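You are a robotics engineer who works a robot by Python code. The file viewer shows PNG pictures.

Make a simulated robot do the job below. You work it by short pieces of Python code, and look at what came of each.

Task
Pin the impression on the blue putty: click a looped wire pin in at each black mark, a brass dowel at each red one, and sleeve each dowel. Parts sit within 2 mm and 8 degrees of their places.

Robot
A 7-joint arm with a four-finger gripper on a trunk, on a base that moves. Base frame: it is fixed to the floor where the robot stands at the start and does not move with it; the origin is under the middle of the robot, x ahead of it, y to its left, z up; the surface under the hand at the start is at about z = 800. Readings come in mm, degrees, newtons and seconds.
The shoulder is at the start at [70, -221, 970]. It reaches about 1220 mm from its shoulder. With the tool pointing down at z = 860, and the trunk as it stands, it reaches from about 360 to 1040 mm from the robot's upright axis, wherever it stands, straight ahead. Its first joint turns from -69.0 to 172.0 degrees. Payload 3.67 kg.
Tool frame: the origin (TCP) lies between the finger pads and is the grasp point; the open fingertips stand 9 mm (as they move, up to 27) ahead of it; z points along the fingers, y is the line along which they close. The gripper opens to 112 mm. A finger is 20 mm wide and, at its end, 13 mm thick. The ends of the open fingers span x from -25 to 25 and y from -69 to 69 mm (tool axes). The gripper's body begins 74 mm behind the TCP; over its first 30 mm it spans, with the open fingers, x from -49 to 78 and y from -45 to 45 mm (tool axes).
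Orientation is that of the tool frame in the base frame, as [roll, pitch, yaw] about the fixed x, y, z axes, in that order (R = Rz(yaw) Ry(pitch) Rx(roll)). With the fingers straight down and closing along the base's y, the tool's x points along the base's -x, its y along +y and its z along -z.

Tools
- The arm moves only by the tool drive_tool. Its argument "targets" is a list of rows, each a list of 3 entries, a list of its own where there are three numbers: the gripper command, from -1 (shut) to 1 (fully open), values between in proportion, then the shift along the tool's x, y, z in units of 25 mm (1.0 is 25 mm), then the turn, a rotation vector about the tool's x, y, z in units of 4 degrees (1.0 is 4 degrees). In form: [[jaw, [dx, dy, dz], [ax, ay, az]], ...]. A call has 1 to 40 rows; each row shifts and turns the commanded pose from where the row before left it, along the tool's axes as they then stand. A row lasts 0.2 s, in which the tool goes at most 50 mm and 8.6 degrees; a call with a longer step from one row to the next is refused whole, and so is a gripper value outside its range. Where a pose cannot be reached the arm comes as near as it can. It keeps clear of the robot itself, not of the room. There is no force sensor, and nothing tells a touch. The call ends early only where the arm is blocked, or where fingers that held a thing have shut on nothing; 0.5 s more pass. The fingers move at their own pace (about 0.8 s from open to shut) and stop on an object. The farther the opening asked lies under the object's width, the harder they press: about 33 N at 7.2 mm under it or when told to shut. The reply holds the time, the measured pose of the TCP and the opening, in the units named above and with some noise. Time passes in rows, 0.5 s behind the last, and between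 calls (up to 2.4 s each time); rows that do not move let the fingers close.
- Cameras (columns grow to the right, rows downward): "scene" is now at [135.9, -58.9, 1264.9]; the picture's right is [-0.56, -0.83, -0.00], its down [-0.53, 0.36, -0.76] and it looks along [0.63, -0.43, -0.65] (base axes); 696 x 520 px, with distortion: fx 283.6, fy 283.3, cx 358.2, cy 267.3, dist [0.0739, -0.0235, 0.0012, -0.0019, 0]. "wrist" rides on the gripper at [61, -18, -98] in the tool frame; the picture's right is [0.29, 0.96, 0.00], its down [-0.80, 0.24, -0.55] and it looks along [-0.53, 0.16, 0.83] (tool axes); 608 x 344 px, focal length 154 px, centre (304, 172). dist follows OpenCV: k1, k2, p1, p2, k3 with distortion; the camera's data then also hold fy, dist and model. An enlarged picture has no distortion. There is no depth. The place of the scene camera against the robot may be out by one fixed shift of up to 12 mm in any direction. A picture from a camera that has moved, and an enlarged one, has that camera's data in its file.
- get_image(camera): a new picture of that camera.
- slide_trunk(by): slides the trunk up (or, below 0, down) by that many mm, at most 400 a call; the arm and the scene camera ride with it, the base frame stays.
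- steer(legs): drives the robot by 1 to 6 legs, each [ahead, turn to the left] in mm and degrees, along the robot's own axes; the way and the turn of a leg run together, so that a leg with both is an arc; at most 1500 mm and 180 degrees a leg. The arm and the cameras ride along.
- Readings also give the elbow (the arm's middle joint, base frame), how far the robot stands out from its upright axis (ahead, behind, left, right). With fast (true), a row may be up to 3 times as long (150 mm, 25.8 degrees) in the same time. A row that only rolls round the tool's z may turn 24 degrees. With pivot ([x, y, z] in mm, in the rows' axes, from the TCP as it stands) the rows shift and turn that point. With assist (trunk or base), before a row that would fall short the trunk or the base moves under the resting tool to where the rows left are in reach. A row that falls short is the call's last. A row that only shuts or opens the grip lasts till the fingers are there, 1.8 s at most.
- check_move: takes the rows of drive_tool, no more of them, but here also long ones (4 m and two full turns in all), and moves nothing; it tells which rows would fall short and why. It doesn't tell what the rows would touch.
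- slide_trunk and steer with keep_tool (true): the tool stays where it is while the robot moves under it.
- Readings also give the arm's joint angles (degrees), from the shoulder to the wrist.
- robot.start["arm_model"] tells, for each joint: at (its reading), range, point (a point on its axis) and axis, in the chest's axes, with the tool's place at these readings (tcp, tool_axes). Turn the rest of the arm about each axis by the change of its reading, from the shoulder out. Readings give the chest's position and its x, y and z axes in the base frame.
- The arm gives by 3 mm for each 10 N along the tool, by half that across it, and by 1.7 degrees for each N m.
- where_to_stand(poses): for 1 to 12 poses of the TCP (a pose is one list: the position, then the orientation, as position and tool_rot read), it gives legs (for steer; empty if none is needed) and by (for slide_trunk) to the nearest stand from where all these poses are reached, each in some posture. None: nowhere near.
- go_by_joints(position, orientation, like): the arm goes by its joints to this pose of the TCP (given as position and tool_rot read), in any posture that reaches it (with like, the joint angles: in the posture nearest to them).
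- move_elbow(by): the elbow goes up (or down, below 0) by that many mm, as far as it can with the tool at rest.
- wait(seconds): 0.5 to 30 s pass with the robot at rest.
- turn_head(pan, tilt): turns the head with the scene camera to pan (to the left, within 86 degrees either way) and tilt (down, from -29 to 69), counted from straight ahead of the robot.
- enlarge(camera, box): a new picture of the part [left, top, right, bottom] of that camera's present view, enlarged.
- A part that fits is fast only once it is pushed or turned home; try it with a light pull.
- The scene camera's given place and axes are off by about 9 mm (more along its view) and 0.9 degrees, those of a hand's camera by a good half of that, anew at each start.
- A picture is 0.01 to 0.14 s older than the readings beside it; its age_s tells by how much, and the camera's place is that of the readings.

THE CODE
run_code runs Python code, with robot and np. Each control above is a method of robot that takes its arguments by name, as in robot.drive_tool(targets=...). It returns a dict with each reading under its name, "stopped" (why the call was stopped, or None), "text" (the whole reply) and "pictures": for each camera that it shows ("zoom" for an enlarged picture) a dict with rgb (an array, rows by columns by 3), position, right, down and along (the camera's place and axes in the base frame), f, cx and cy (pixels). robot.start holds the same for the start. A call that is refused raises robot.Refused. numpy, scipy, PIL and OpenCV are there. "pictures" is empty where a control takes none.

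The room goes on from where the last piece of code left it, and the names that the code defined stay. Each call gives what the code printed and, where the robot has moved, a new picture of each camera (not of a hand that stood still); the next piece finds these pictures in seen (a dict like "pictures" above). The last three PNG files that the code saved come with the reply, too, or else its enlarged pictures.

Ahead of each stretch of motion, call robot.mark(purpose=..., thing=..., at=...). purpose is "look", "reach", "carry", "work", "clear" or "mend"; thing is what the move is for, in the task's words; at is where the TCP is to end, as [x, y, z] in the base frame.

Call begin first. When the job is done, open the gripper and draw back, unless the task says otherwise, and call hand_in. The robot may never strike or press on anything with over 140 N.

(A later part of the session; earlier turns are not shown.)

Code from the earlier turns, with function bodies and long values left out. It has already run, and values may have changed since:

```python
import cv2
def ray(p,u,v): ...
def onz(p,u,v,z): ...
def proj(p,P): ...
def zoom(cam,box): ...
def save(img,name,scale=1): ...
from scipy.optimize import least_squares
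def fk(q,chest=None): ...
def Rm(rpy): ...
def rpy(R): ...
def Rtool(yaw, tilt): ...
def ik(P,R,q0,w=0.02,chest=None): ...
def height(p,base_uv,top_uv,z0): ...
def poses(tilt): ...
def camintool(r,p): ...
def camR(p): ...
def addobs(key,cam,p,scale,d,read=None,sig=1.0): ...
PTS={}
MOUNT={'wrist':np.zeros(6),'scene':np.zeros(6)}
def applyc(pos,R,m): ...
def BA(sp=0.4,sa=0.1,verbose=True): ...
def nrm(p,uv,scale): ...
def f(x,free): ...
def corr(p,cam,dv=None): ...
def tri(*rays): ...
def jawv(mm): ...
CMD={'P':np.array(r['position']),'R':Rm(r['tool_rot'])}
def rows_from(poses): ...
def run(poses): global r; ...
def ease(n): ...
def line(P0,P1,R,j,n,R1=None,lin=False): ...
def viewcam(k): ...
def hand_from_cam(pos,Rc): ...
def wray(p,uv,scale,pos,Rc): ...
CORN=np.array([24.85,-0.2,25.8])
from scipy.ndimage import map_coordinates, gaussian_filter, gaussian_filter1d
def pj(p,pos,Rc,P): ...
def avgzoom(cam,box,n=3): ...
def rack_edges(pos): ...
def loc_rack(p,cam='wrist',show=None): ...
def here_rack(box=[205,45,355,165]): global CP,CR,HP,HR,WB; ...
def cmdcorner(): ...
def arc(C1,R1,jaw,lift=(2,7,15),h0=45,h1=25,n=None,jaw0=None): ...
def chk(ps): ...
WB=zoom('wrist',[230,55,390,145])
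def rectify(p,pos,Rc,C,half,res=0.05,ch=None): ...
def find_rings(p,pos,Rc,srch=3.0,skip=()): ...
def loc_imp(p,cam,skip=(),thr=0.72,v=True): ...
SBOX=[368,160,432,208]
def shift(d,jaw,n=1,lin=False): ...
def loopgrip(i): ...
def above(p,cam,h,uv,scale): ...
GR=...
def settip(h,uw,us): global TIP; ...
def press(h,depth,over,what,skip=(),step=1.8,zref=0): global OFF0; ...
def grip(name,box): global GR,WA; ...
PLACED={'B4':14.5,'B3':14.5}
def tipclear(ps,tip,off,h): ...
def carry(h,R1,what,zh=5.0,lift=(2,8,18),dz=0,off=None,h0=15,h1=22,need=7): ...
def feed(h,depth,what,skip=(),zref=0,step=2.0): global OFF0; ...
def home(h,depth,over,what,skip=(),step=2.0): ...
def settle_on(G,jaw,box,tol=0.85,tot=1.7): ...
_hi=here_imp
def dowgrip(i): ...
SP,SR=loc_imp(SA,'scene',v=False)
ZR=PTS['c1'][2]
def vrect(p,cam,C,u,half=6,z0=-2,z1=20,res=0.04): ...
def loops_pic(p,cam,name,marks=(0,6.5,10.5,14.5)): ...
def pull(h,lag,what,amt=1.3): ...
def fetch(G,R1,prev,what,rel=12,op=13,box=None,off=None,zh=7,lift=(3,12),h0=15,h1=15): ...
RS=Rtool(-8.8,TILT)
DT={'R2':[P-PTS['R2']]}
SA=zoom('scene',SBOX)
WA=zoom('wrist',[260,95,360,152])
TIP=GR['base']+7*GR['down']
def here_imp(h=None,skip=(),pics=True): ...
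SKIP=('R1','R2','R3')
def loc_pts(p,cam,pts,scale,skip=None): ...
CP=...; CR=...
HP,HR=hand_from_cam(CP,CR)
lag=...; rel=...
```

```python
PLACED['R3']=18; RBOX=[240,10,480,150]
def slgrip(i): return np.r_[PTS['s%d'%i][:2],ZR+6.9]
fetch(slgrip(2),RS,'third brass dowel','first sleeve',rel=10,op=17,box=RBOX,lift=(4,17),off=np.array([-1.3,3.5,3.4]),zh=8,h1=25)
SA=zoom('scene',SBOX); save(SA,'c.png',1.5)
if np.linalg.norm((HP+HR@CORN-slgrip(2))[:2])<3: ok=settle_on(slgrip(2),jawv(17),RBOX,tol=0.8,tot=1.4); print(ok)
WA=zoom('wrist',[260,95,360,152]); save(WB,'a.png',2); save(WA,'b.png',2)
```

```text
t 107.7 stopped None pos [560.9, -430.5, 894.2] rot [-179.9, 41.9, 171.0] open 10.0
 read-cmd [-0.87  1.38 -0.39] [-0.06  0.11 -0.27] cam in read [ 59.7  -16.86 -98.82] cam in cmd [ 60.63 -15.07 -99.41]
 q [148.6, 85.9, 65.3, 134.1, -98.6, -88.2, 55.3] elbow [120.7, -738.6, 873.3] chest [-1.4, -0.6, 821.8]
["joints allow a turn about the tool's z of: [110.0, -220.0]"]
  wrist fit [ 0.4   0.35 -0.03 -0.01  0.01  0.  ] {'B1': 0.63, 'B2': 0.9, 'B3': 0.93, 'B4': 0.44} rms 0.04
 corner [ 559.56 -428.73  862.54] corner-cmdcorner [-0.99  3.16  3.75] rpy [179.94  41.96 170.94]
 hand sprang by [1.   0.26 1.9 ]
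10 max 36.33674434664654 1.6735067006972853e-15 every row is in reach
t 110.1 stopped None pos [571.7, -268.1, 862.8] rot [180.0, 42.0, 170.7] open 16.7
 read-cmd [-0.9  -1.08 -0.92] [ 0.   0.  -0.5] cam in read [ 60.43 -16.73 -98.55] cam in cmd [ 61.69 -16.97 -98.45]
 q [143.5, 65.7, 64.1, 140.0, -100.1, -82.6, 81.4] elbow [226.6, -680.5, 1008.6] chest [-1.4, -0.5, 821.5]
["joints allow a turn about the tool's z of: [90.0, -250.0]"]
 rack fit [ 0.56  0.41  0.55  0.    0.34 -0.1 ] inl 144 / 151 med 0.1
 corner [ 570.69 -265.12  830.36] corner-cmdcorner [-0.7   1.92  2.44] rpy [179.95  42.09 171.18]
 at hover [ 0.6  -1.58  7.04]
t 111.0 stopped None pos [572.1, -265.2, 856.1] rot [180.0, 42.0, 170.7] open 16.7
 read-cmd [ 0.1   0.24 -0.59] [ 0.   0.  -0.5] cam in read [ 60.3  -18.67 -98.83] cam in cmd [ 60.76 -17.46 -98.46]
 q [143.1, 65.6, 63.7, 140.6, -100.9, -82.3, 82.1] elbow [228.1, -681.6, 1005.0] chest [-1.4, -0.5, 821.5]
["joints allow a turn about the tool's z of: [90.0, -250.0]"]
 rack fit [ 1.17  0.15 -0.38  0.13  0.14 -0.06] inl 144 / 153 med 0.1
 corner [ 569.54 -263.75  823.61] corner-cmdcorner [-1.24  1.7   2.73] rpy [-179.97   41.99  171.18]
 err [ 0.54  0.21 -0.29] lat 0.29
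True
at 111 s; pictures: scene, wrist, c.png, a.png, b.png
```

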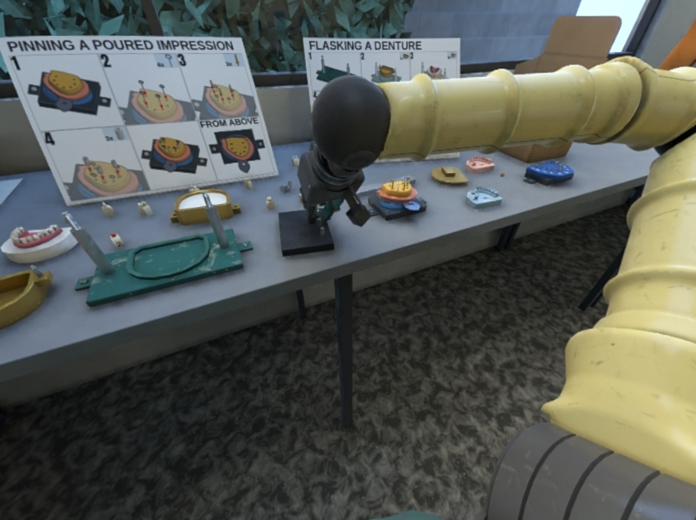

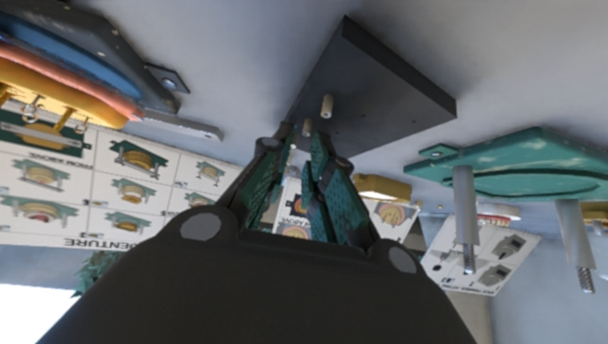

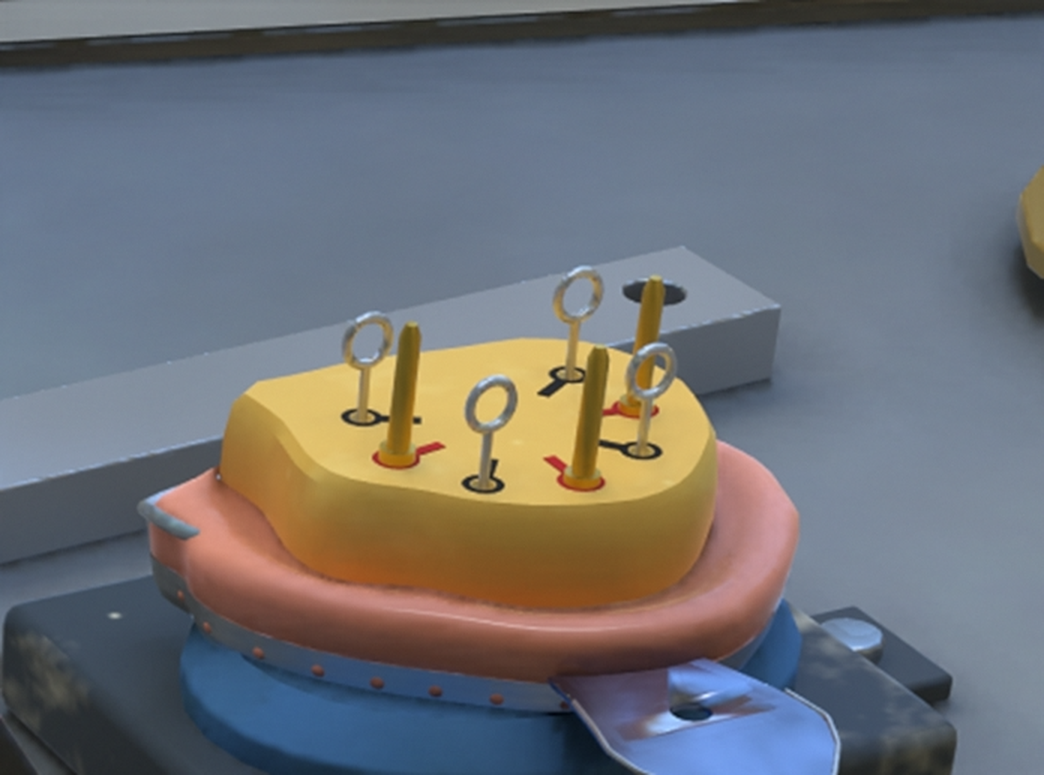

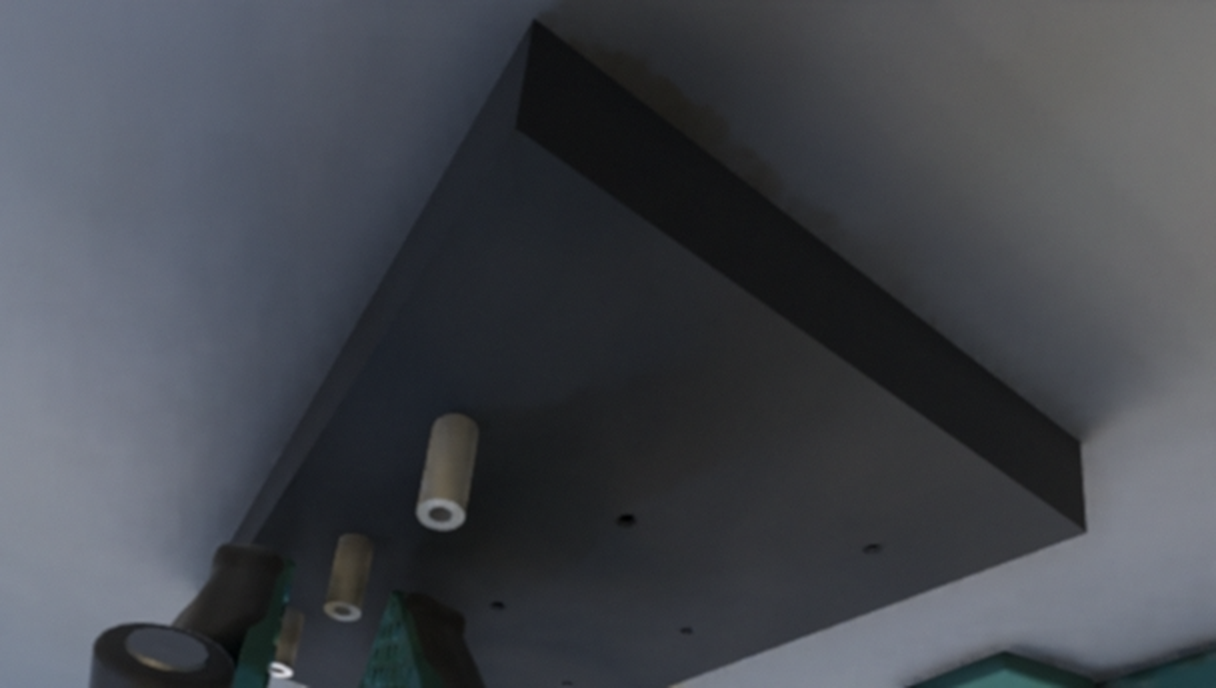

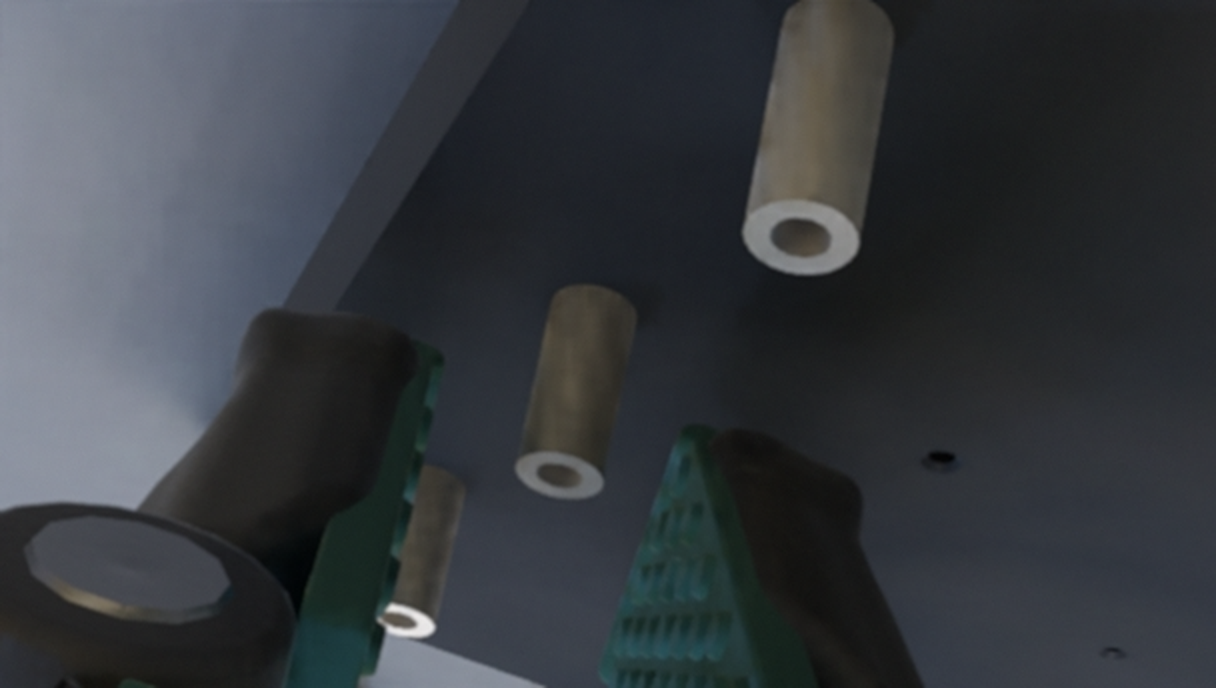

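```python
SP,SR=loc_imp(SA,'scene',skip=SKIP); R3ray=wray(SA,(412,324.5),1.5,SP,SR); print(above(SA,(SP,SR),'R3',(412,324.5),1.5))
grip('s2',RBOX)
WA=zoom('wrist',[260,95,360,152]); save(WA,'b.png',2)
```

```text
scene fit [-0.03 -0.1   0.08  0.01  0.   -0.  ] {'B1': 0.68, 'B2': 0.88, 'B3': 0.85, 'B4': 0.85} rms 0.12
(np.float64(17.64), array([-3.47, -0.33]))
t 111.8 stopped None pos [569.7, -265.5, 856.8] rot [179.9, 42.0, 170.7] open 6.2
 read-cmd [-2.3  -0.06  0.11] [ 0.07 -0.01 -0.43] cam in read [ 59.99 -16.07 -97.37] cam in cmd [ 61.7  -15.7  -99.04]
 q [143.2, 65.6, 63.8, 140.5, -100.8, -82.3, 82.1] elbow [227.5, -681.8, 1006.0] chest [-1.5, -0.4, 821.5]
["joints allow a turn about the tool's z of: [90.0, -250.0]"]
 rack fit [-0.1   1.1  -0.28  0.02  0.04 -0.24] inl 144 / 160 med 0.1
 corner [ 569.28 -263.21  824.76] corner-cmdcorner [-1.5   2.24  3.88] rpy [-179.76   42.12  171.27]
{'base': array([29.82, -0.37, 32.56]), 'down': array([0.67, 0.  , 0.74])}
at 112 s; pictures: scene, wrist, b.png
```

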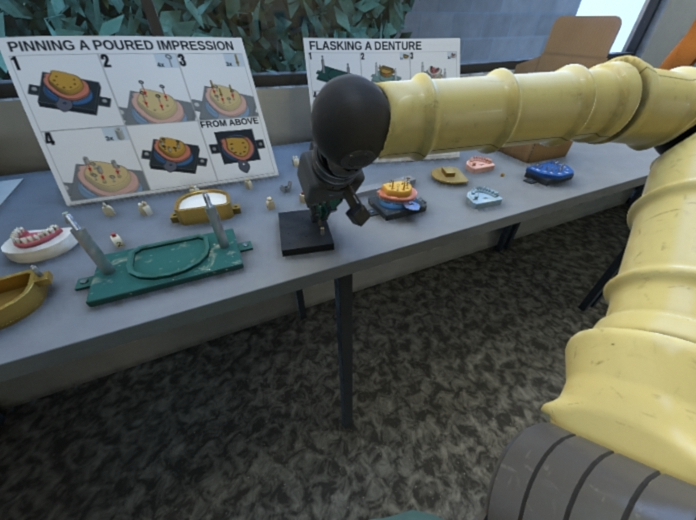

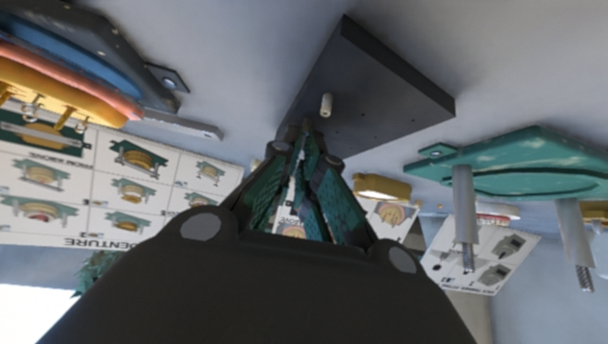

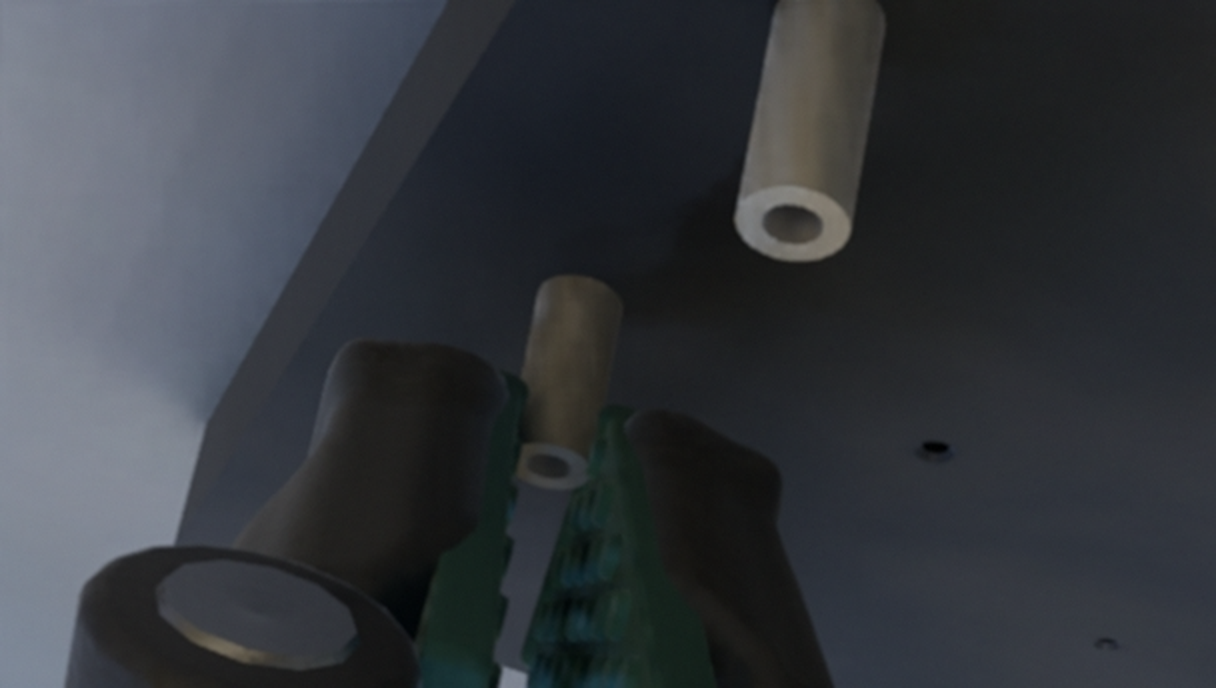

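```python
TIP=GR['base'].copy(); WBOX=[260,55,400,134]; ABOX=[270,80,370,137]; SBOX=[370,156,430,201]
carry('R1',RS,'first sleeve to a dowel',zh=5.5,dz=17.6,h0=20,h1=20,need=8,off=np.array([-1.3,2.2,3.2])); here_imp('R1t'); save(WB,'c.png',2)
```

```text
h1 20 {'B4': 21.7, 'B3': 19.0, 'B2': 12.1, 'B1': 12.0, 'R2': 16.4, 'R3': 15.5}
12 max 38.22531517512814 1.746940168401738e-15 every row is in reach
t 114.6 stopped None pos [553.5, -466.7, 914.8] rot [179.9, 42.0, 170.7] open 6.2
 read-cmd [-2.   -0.35 -1.48] [ 0.07 -0.01 -0.43] cam in read [ 60.4  -18.16 -97.47] cam in cmd [ 62.94 -18.02 -97.73]
 q [152.7, 88.7, 64.5, 131.3, -97.0, -90.5, 49.6] elbow [104.8, -742.2, 852.8] chest [-0.3, -1.1, 820.3]
["joints allow a turn about the tool's z of: [120.0, -220.0]"]
  wrist fit [ 1.09  1.24 -0.05 -0.02  0.04 -0.  ] {'B1': 0.69, 'B2': 0.92, 'B3': 0.91, 'B4': 0.9} rms 0.15
 corner [ 552.69 -465.28  882.58] corner-cmdcorner [-1.6   1.08  2.1 ] rpy [179.95  42.19 170.92]
 tip - hole [ 0.15 -0.89  4.43]
 tip px wrist [461.78 472.86] scene [673.14 323.09]
at 115 s; pictures: scene, wrist, a.png, b.png, c.png
```

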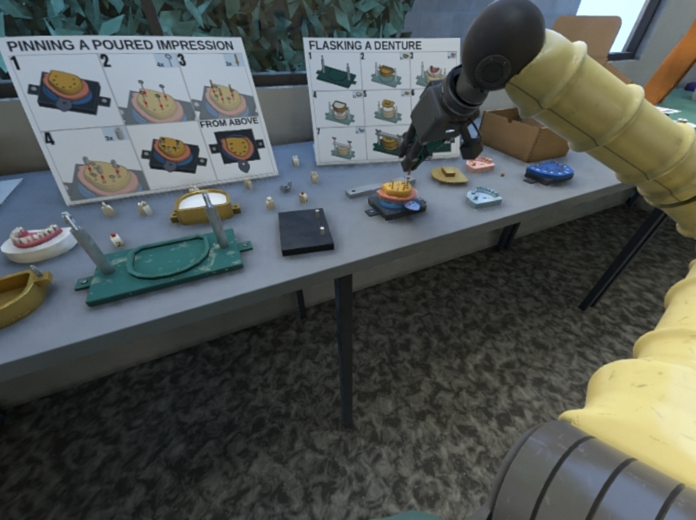

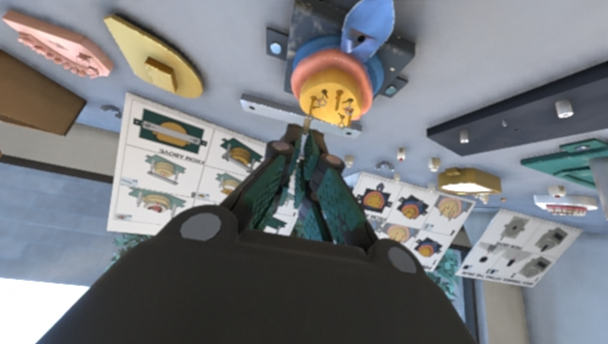

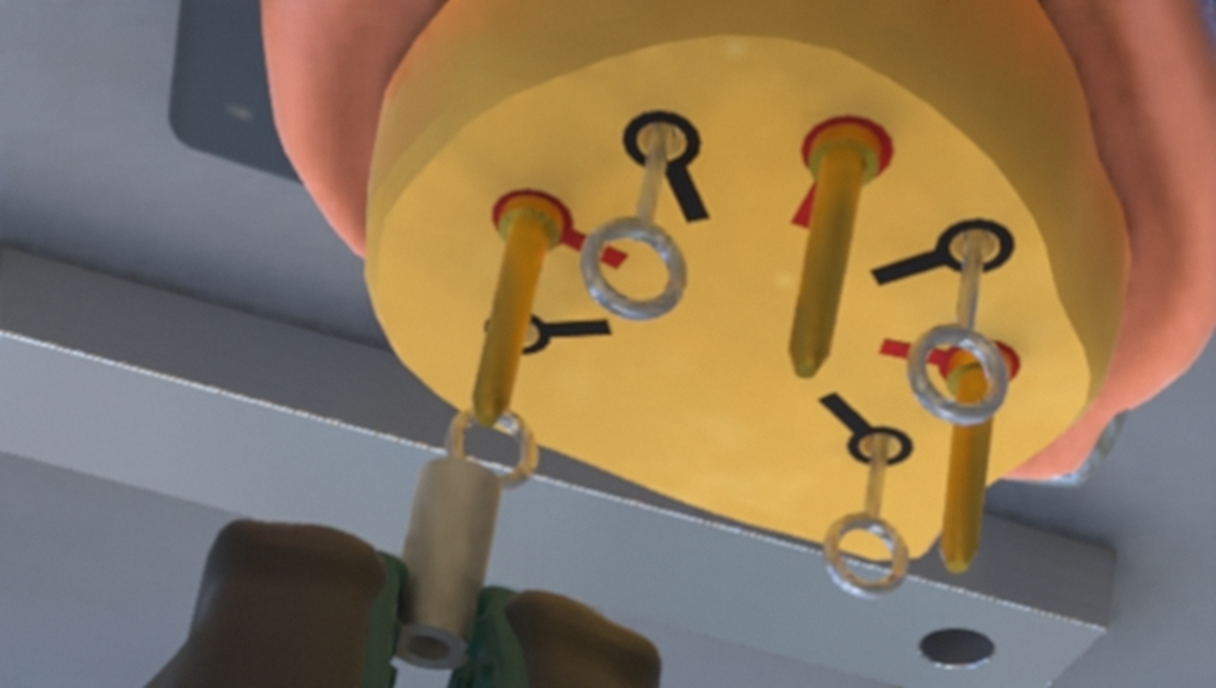

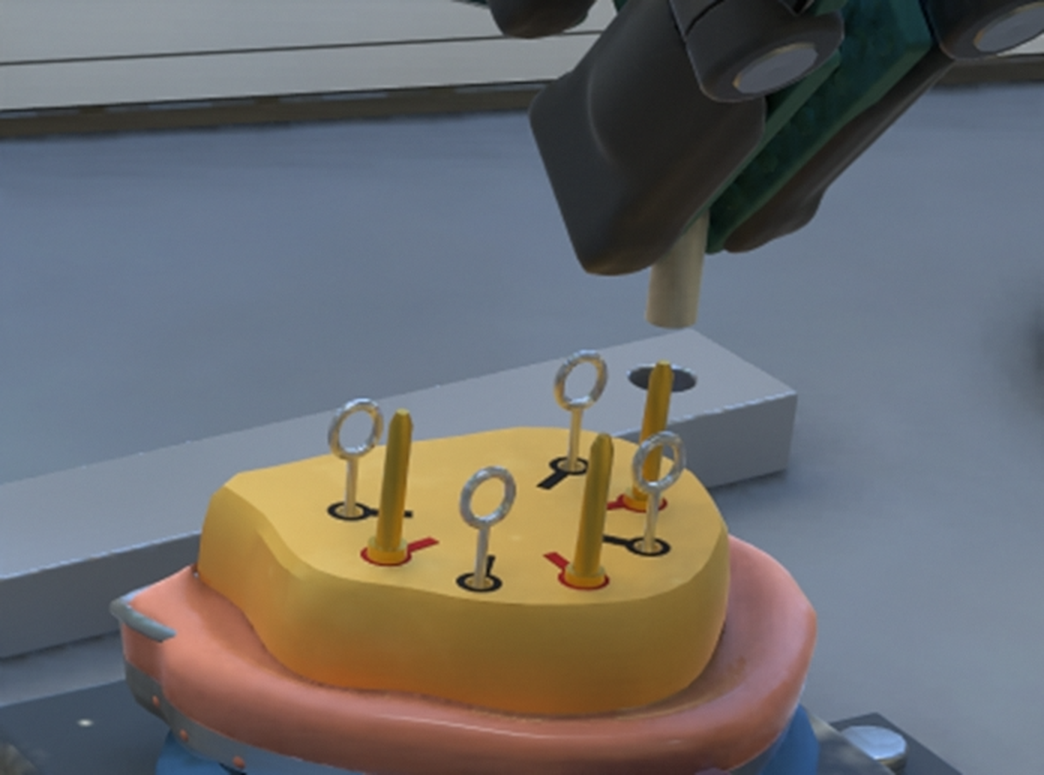

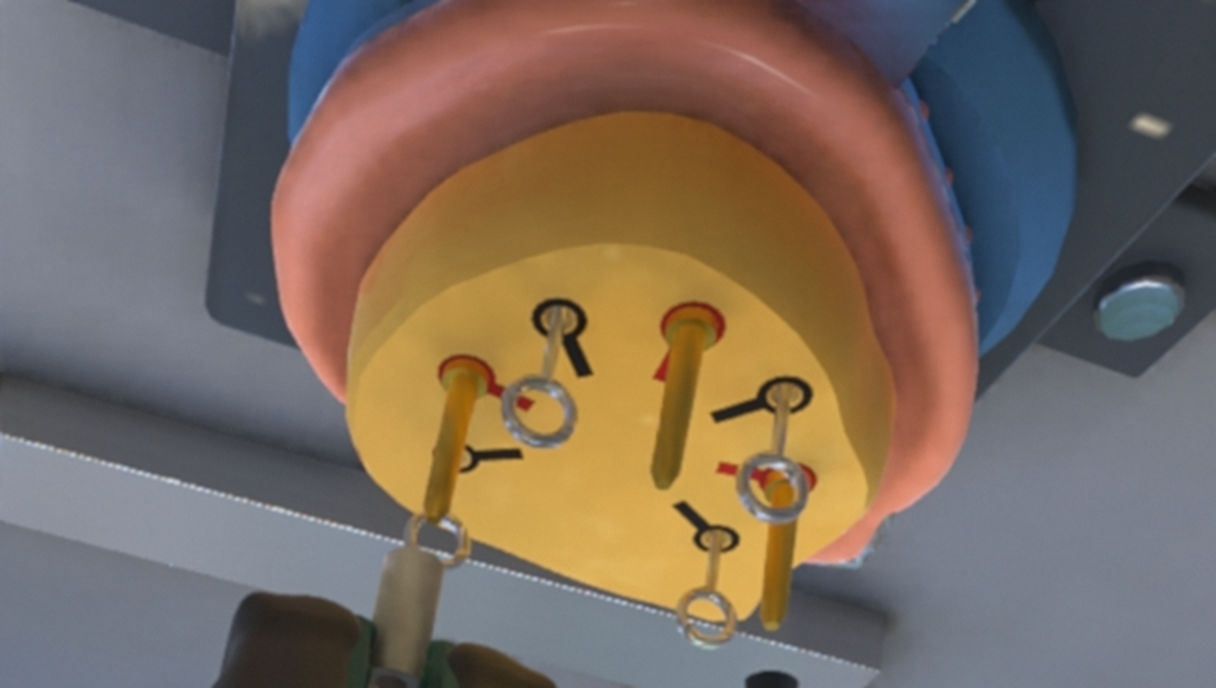

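```python
for h,uw,us in (('R2',(806,373),(605,436)),('R1',(487,421.5),(663,363)),('R3',(956.5,568),(402,411)),('B4',(866,555),(356,428))):
    P,e=tri(wray(WA,uw,2,CP,CR),wray(SA,us,1.5,SP,SR)); print(h,'top',P-PTS[h],np.round(e,2)); DT.setdefault(h,[]).append(P-PTS[h])
for h in DT: PTS[h+'t']=PTS[h]+np.mean(DT[h],0)
def cyl_pts(B,ax,rad,L,pos,top,sidemax):
    ax=ax/np.linalg.norm(ax); v=pos-B; v=v-ax*(v@ax); v/=np.linalg.norm(v); w=np.cross(ax,v); P=[];T=[]
    for s in(-1,1):
        for t in np.linspace(.7,sidemax,10): P.append(B+ax*t+s*rad*w+v*rad*rad/np.linalg.norm(pos-B)); T.append(ax)
    for a in np.radians(np.linspace(-75,75,16)): P.append(B+rad*(np.cos(a)*v+np.sin(a)*w)); T.append(-np.sin(a)*v+np.cos(a)*w)
    if top:
        for a in np.radians(np.arange(0,360,20)):
            for q in (rad,1.55):
                if q==rad and abs(np.sin(a))>.9: continue
                P.append(B+ax*L+q*(np.cos(a)*v+np.sin(a)*w)); T.append(-np.sin(a)*v+np.cos(a)*w)
    return np.array(P),np.array(T)
def fit_sleeve(B0,views,name='c.png',extra=None):
    x=np.r_[B0,0,0,3.05,13.0]
    G=[gaussian_filter(p['rgb'].astype(float),(.7,.7,0)) for p,_,_,_ in views]
    def model(x,k):
        p,cam,top,sm=views[k]; return cyl_pts(x[:3],np.array([x[3],x[4],1.]),x[5],x[6],cam[0],top,sm)
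    for rad in (3.5,2.5,2,1.5):
        M=[]
        for k,(p,cam,top,sm) in enumerate(views):
            P,T=model(x,k); uv=pj(p,*cam,P); t=pj(p,*cam,P+T*.05)-uv; t/=np.linalg.norm(t,axis=1)[:,None]; n=np.c_[-t[:,1],t[:,0]]; ss=np.arange(-rad,rad+.01,.1); idx=[];U=[]
            for i in range(len(P)):
                pr=np.array([map_coordinates(G[k][:,:,c],[uv[i,1]+ss*n[i,1],uv[i,0]+ss*n[i,0]],order=1) for c in range(3)])
                gr=np.linalg.norm(gaussian_filter1d(np.gradient(pr,axis=1),5,axis=1,mode='nearest'),axis=0)*10; j=gr.argmax()
                if gr[j]>5 and 1<j<len(ss)-2: idx.append(i);U.append(uv[i]+ss[j]*n[i])
            M.append((np.array(idx),np.array(U),n[idx]))
        def f(x):
            return np.concatenate([((pj(views[k][0],*views[k][1],model(x,k)[0][i])-U)*n).sum(1)/.4 for k,(i,U,n) in enumerate(M)]+[x[3:5]/.03,[(x[5]-3.05)/.1,(x[6]-13)/.05]])
        s=least_squares(f,x,loss='cauchy',f_scale=1.5); x=s.x
    print(' sleeve',x[:3],'lean deg',np.degrees(x[3:5]),'r,L',x[5:],'n',[len(m[0]) for m in M],'med',np.median(np.abs(s.fun))*.4)
    ims=[]
    for k,(p,cam,top,sm) in enumerate(views):
        uv=pj(p,*cam,model(x,k)[0]); c=pj(p,*cam,x[:3]+[0,0,2])[0]; hw=int(16*p['f']/np.linalg.norm(x[:3]-cam[0])); sc=300/hw
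        A=np.array([[sc,0,300-c[0]*sc],[0,sc,300-c[1]*sc]]); im=cv2.warpAffine(p['rgb'],A,(600,600),flags=cv2.INTER_CUBIC)
        for u in uv: cv2.circle(im,tuple(np.round(A@np.r_[u,1]).astype(int)),1,(255,0,255),-1)
        if extra is not None: cv2.circle(im,tuple(np.round(A@np.r_[pj(p,*cam,extra)[0],1]).astype(int)),2,(0,0,255),-1)
        ims.append(im)
    save(np.hstack(ims),name); return x
settip('R1t',(460.5,479.5),(671,320))
x=fit_sleeve(HP+HR@TIP,[(WA,(CP,CR),True,6),(SA,(SP,SR),False,5)],extra=PTS['R1t']); print(x[:3]-PTS['R1t'],HR.T@(x[:3]-HP))
```

```text
R2 top [-0.33 -0.26 17.69] [0.13 0.13]
R1 top [-0.36 -0.15 17.49] [0.1 0.1]
R3 top [-0.76  0.3  18.09] [0.03 0.03]
B4 top [-0.19  0.22 10.48] [0.06 0.06]
tip [29.34 -0.31 32.67] was [29.82 -0.37 32.56] gap [0.01 0.01] rel [ 0.56 -0.94  4.7 ]
 sleeve [ 554.06 -465.59  874.62] lean deg [-0.72  0.8 ] r,L [ 2.91 13.18] n [58, 35] med 0.1546139307215002
[ 0.68 -0.94  4.85] [29.16 -0.29 32.64]
at 115 s; pictures: c.png
```

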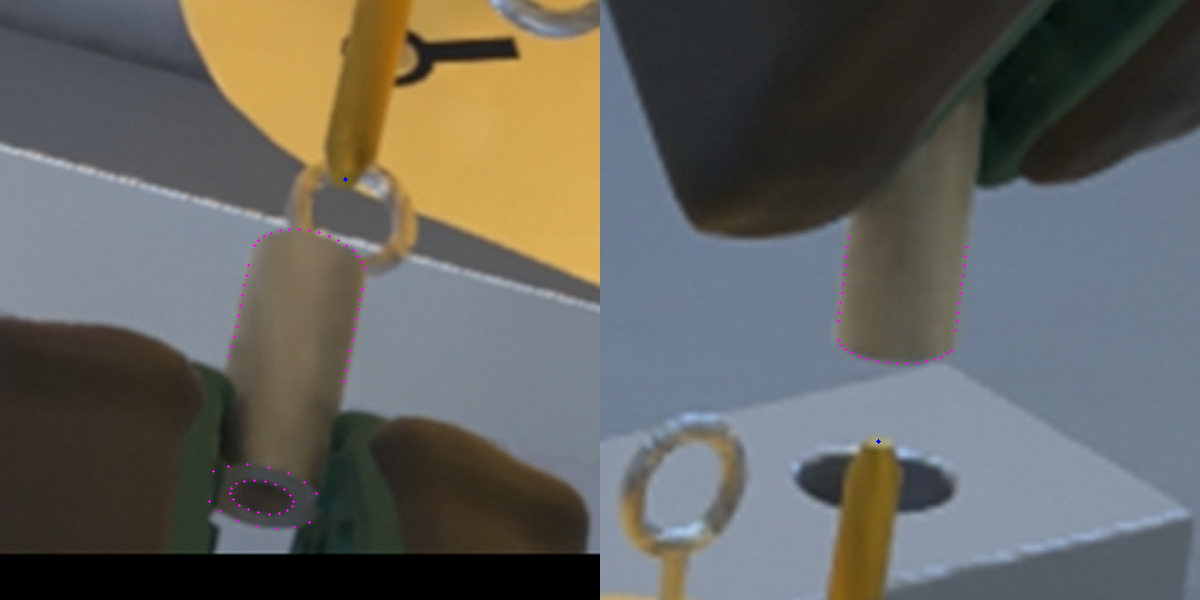

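```python
TIP=(TIP+HR.T@(x[:3]-HP))/2
def sleeve_here(h,skipfit=False):
    here_imp(h)
    rel=HP+HR@TIP-PTS[h]
    if not skipfit:
        x=fit_sleeve(HP+HR@TIP,[(WA,(CP,CR),True,6),(SA,(SP,SR),False,5)],extra=PTS[h]); print(' by outline',x[:3]-PTS[h],'in tool',HR.T@(x[:3]-HP)); rel=(rel+x[:3]-PTS[h])/2
    return rel
rel=HP+HR@TIP-PTS['R1t']; d=np.array([0,0,1.3])-rel
robot.mark(purpose='carry',thing='first sleeve to a dowel',at=list(map(float,CMD['P']+d)))
shift(d,-1,2); rel=sleeve_here('R1t'); print(rel)
```

```text
t 115.3 stopped None pos [554.0, -465.9, 912.0] rot [179.9, 41.9, 170.8] open 6.2
 read-cmd [-0.89 -0.49 -0.8 ] [ 0.09  0.09 -0.33] cam in read [ 60.23 -15.99 -98.27] cam in cmd [ 61.27 -16.02 -98.36]
 q [152.5, 88.6, 64.4, 131.6, -97.2, -90.3, 49.9] elbow [102.6, -741.4, 853.5] chest [-0.3, -1.1, 820.3]
["joints allow a turn about the tool's z of: [120.0, -220.0]"]
  wrist fit [ 0.43  0.63 -0.13  0.01  0.01  0.04] {'B1': 0.68, 'B2': 0.92, 'B3': 0.93, 'B4': 0.9} rms 0.23
 corner [ 552.81 -463.1   879.96] corner-cmdcorner [-0.86  2.32  2.95] rpy [179.86  42.02 170.89]
 tip - hole [0.72 1.25 2.15]
 tip px wrist [460.26 480.68] scene [653.2  344.63]
 sleeve [ 554.06 -463.39  871.96] lean deg [-0.59  0.77] r,L [ 2.91 13.28] n [59, 34] med 0.18368788698042185
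 by outline [0.67 1.25 2.19] in tool [29.25 -0.31 32.59]
[0.7  1.25 2.17]
at 115 s; pictures: scene, wrist, a.png, b.png, c.png
```

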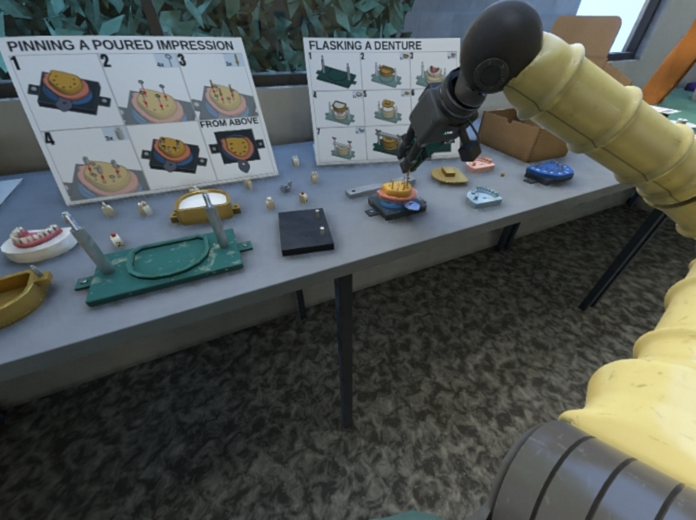

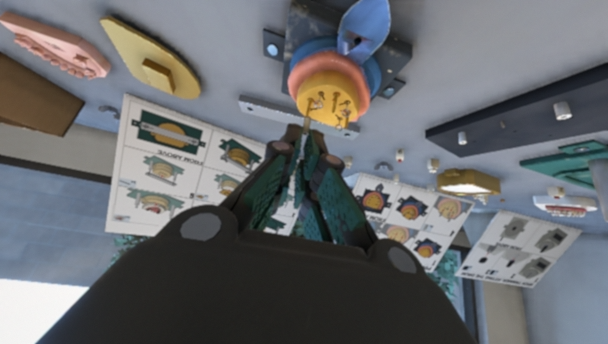

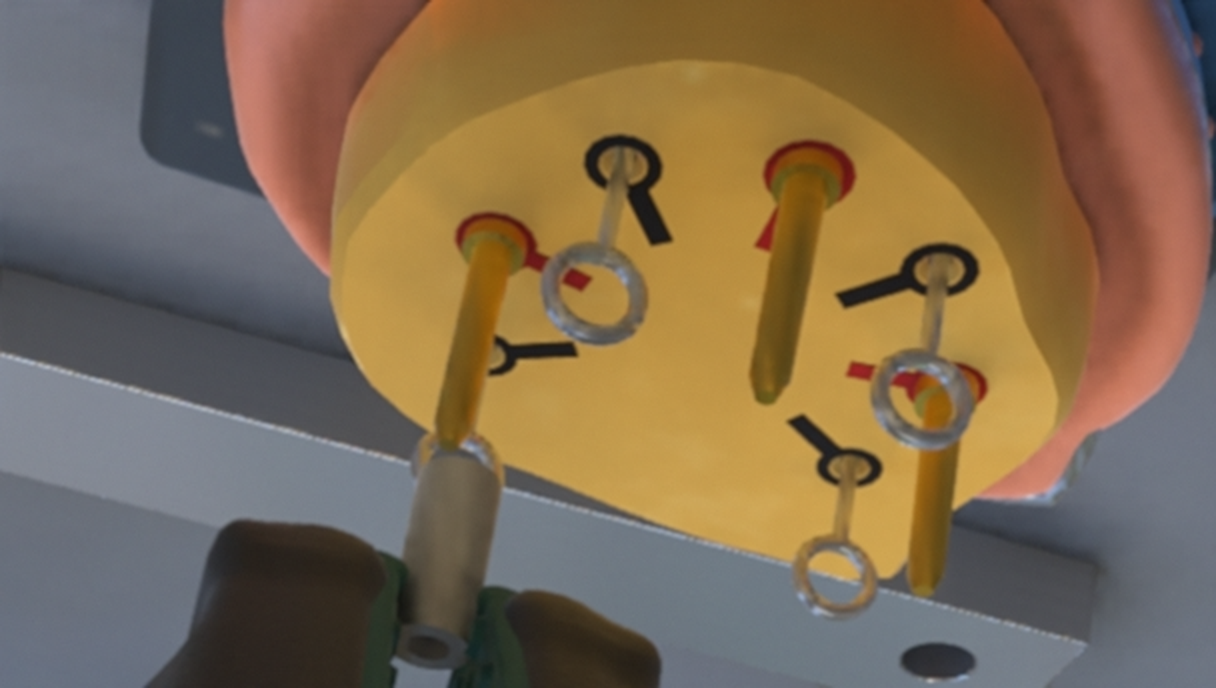

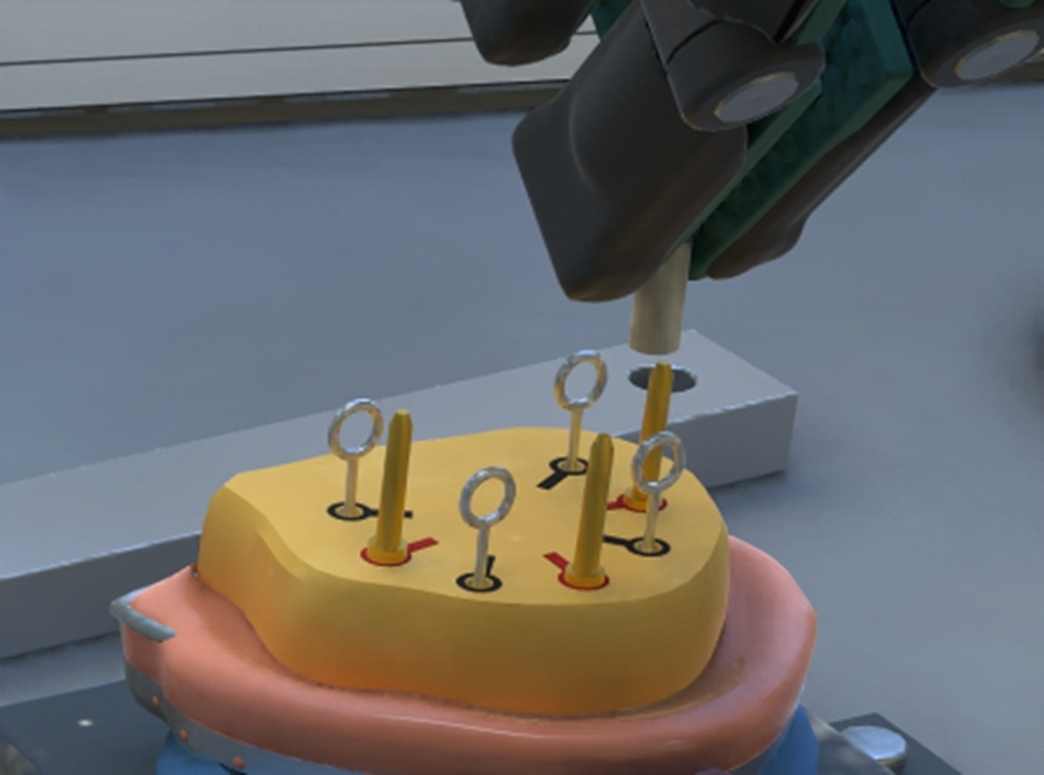

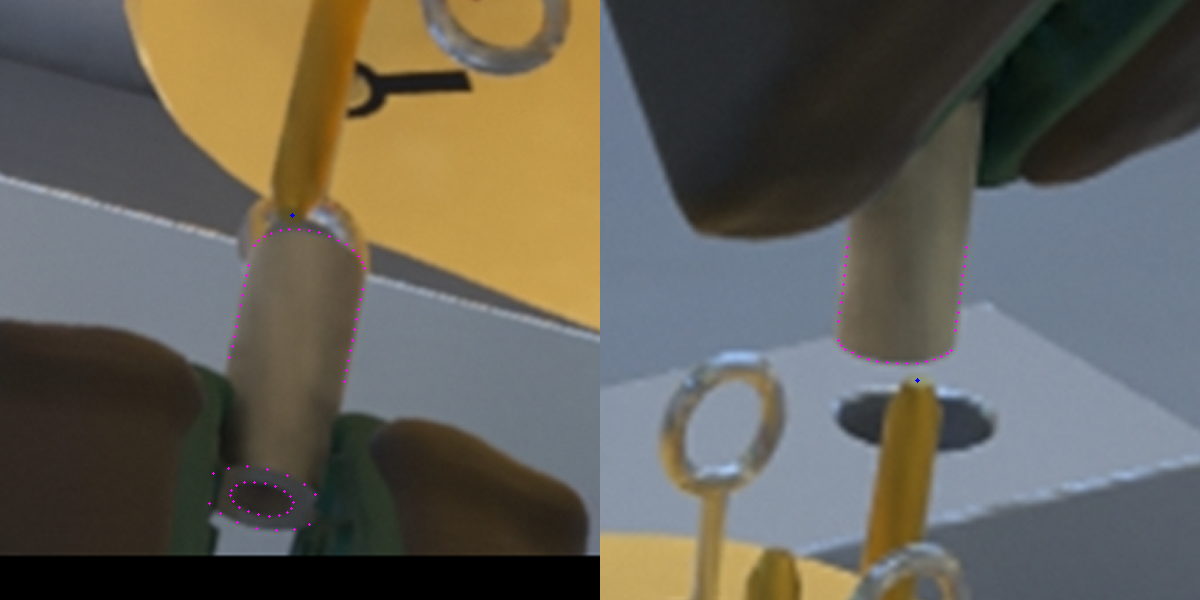

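```python
robot.mark(purpose='work',thing='thread the first sleeve on its dowel',at=list(map(float,CMD['P']+[0,0,-5])))
def creep(h,rel,zend=-1.2,maxn=6):
    for i in range(maxn):
        lat=np.hypot(*rel[:2])
        if rel[2]<zend: break
        if rel[2]<0.15 and lat>0.85: print('off the tip'); break
        dz=-1.6 if (lat<0.5 or rel[2]<0.15) else min(0,0.7-rel[2])
        dz=max(dz,-2.2)
        shift([-rel[0]*.8,-rel[1]*.8,dz],-1,1); rel=sleeve_here(h); print('REL',rel)
    return rel
rel=creep('R1t',rel)
```

```text
t 115.9 stopped None pos [554.0, -465.9, 911.5] rot [179.9, 42.0, 170.7] open 6.2
 read-cmd [-0.33  0.51  0.17] [ 0.07 -0.01 -0.43] cam in read [ 60.15 -16.99 -98.19] cam in cmd [ 60.44 -15.75 -98.65]
 q [152.6, 88.8, 64.4, 131.7, -97.2, -90.4, 49.9] elbow [103.0, -739.2, 852.7] chest [-0.3, -1.1, 820.3]
["joints allow a turn about the tool's z of: [120.0, -220.0]"]
  wrist fit [ 0.71  0.52 -0.65  0.01  0.    0.04] {'B1': 0.68, 'B2': 0.92, 'B3': 0.91, 'B4': 0.89} rms 0.27
 corner [ 552.3  -463.52  879.46] corner-cmdcorner [-0.81  2.9   3.93] rpy [179.83  42.14 170.93]
 tip - hole [0.22 0.83 1.66]
 tip px wrist [460.26 480.68] scene [659.1  349.48]
 sleeve [ 553.7  -463.84  871.44] lean deg [-0.42  0.92] r,L [ 2.92 13.2 ] n [60, 36] med 0.1790750967842771
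 by outline [0.32 0.81 1.67] in tool [29.17 -0.31 32.71]
REL [0.27 0.82 1.67]
t 116.5 stopped None pos [553.6, -466.2, 909.2] rot [180.0, 41.9, 170.8] open 6.2
 read-cmd [-0.51  0.87 -1.16] [ 0.02  0.1  -0.4 ] cam in read [ 60.64 -16.79 -97.94] cam in cmd [ 61.81 -15.24 -97.68]
 q [152.5, 89.0, 64.3, 131.8, -97.4, -90.3, 49.8] elbow [101.2, -741.6, 852.1] chest [-0.3, -1.1, 820.3]
["joints allow a turn about the tool's z of: [120.0, -220.0]"]
  wrist fit [-0.01  1.05 -0.53  0.03 -0.02  0.04] {'B1': 0.69, 'B2': 0.93, 'B3': 0.91, 'B4': 0.9} rms 0.41
 corner [ 551.97 -464.16  877.26] corner-cmdcorner [-0.93  2.92  2.7 ] rpy [179.78  42.02 170.9 ]
 tip - hole [-0.12  0.21 -0.54]
 tip px wrist [460.26 480.68] scene [662.95 367.59]
 sleeve [ 553.05 -464.49  869.42] lean deg [-0.49  0.99] r,L [ 2.91 13.21] n [63, 34] med 0.1911617454286896
 by outline [-0.33  0.16 -0.35] in tool [29.27 -0.38 32.38]
REL [-0.23  0.18 -0.45]
t 116.9 stopped None pos [552.7, -466.5, 907.9] rot [179.9, 42.0, 170.8] open 6.2
 read-cmd [-1.6   0.71 -0.86] [ 0.07 -0.01 -0.33] cam in read [ 59.29 -16.13 -97.68] cam in cmd [ 61.2  -15.08 -98.21]
 q [152.5, 89.2, 64.3, 132.0, -97.6, -90.3, 49.8] elbow [104.4, -740.5, 848.6] chest [-0.3, -1.2, 820.3]
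["joints allow a turn about the tool's z of: [120.0, -220.0]"]
  wrist fit [-0.03 -0.33 -1.06  0.   -0.01  0.02] {'B1': 0.69, 'B2': 0.93, 'B3': 0.91, 'B4': 0.9} rms 0.1
 corner [ 551.46 -464.53  875.4 ] corner-cmdcorner [-1.62  2.69  2.44] rpy [179.76  42.07 170.84]
 tip - hole [-0.62 -0.17 -2.4 ]
 tip px wrist [460.26 480.68] scene [665.9  383.13]
 sleeve [ 552.61 -464.83  867.59] lean deg [-0.42  0.65] r,L [ 2.94 13.11] n [63, 29] med 0.17509178307033615
 by outline [-0.77 -0.19 -2.17] in tool [29.2  -0.34 32.39]
REL [-0.7  -0.18 -2.29]
at 117 s; pictures: scene, wrist, a.png, b.png, c.png
```

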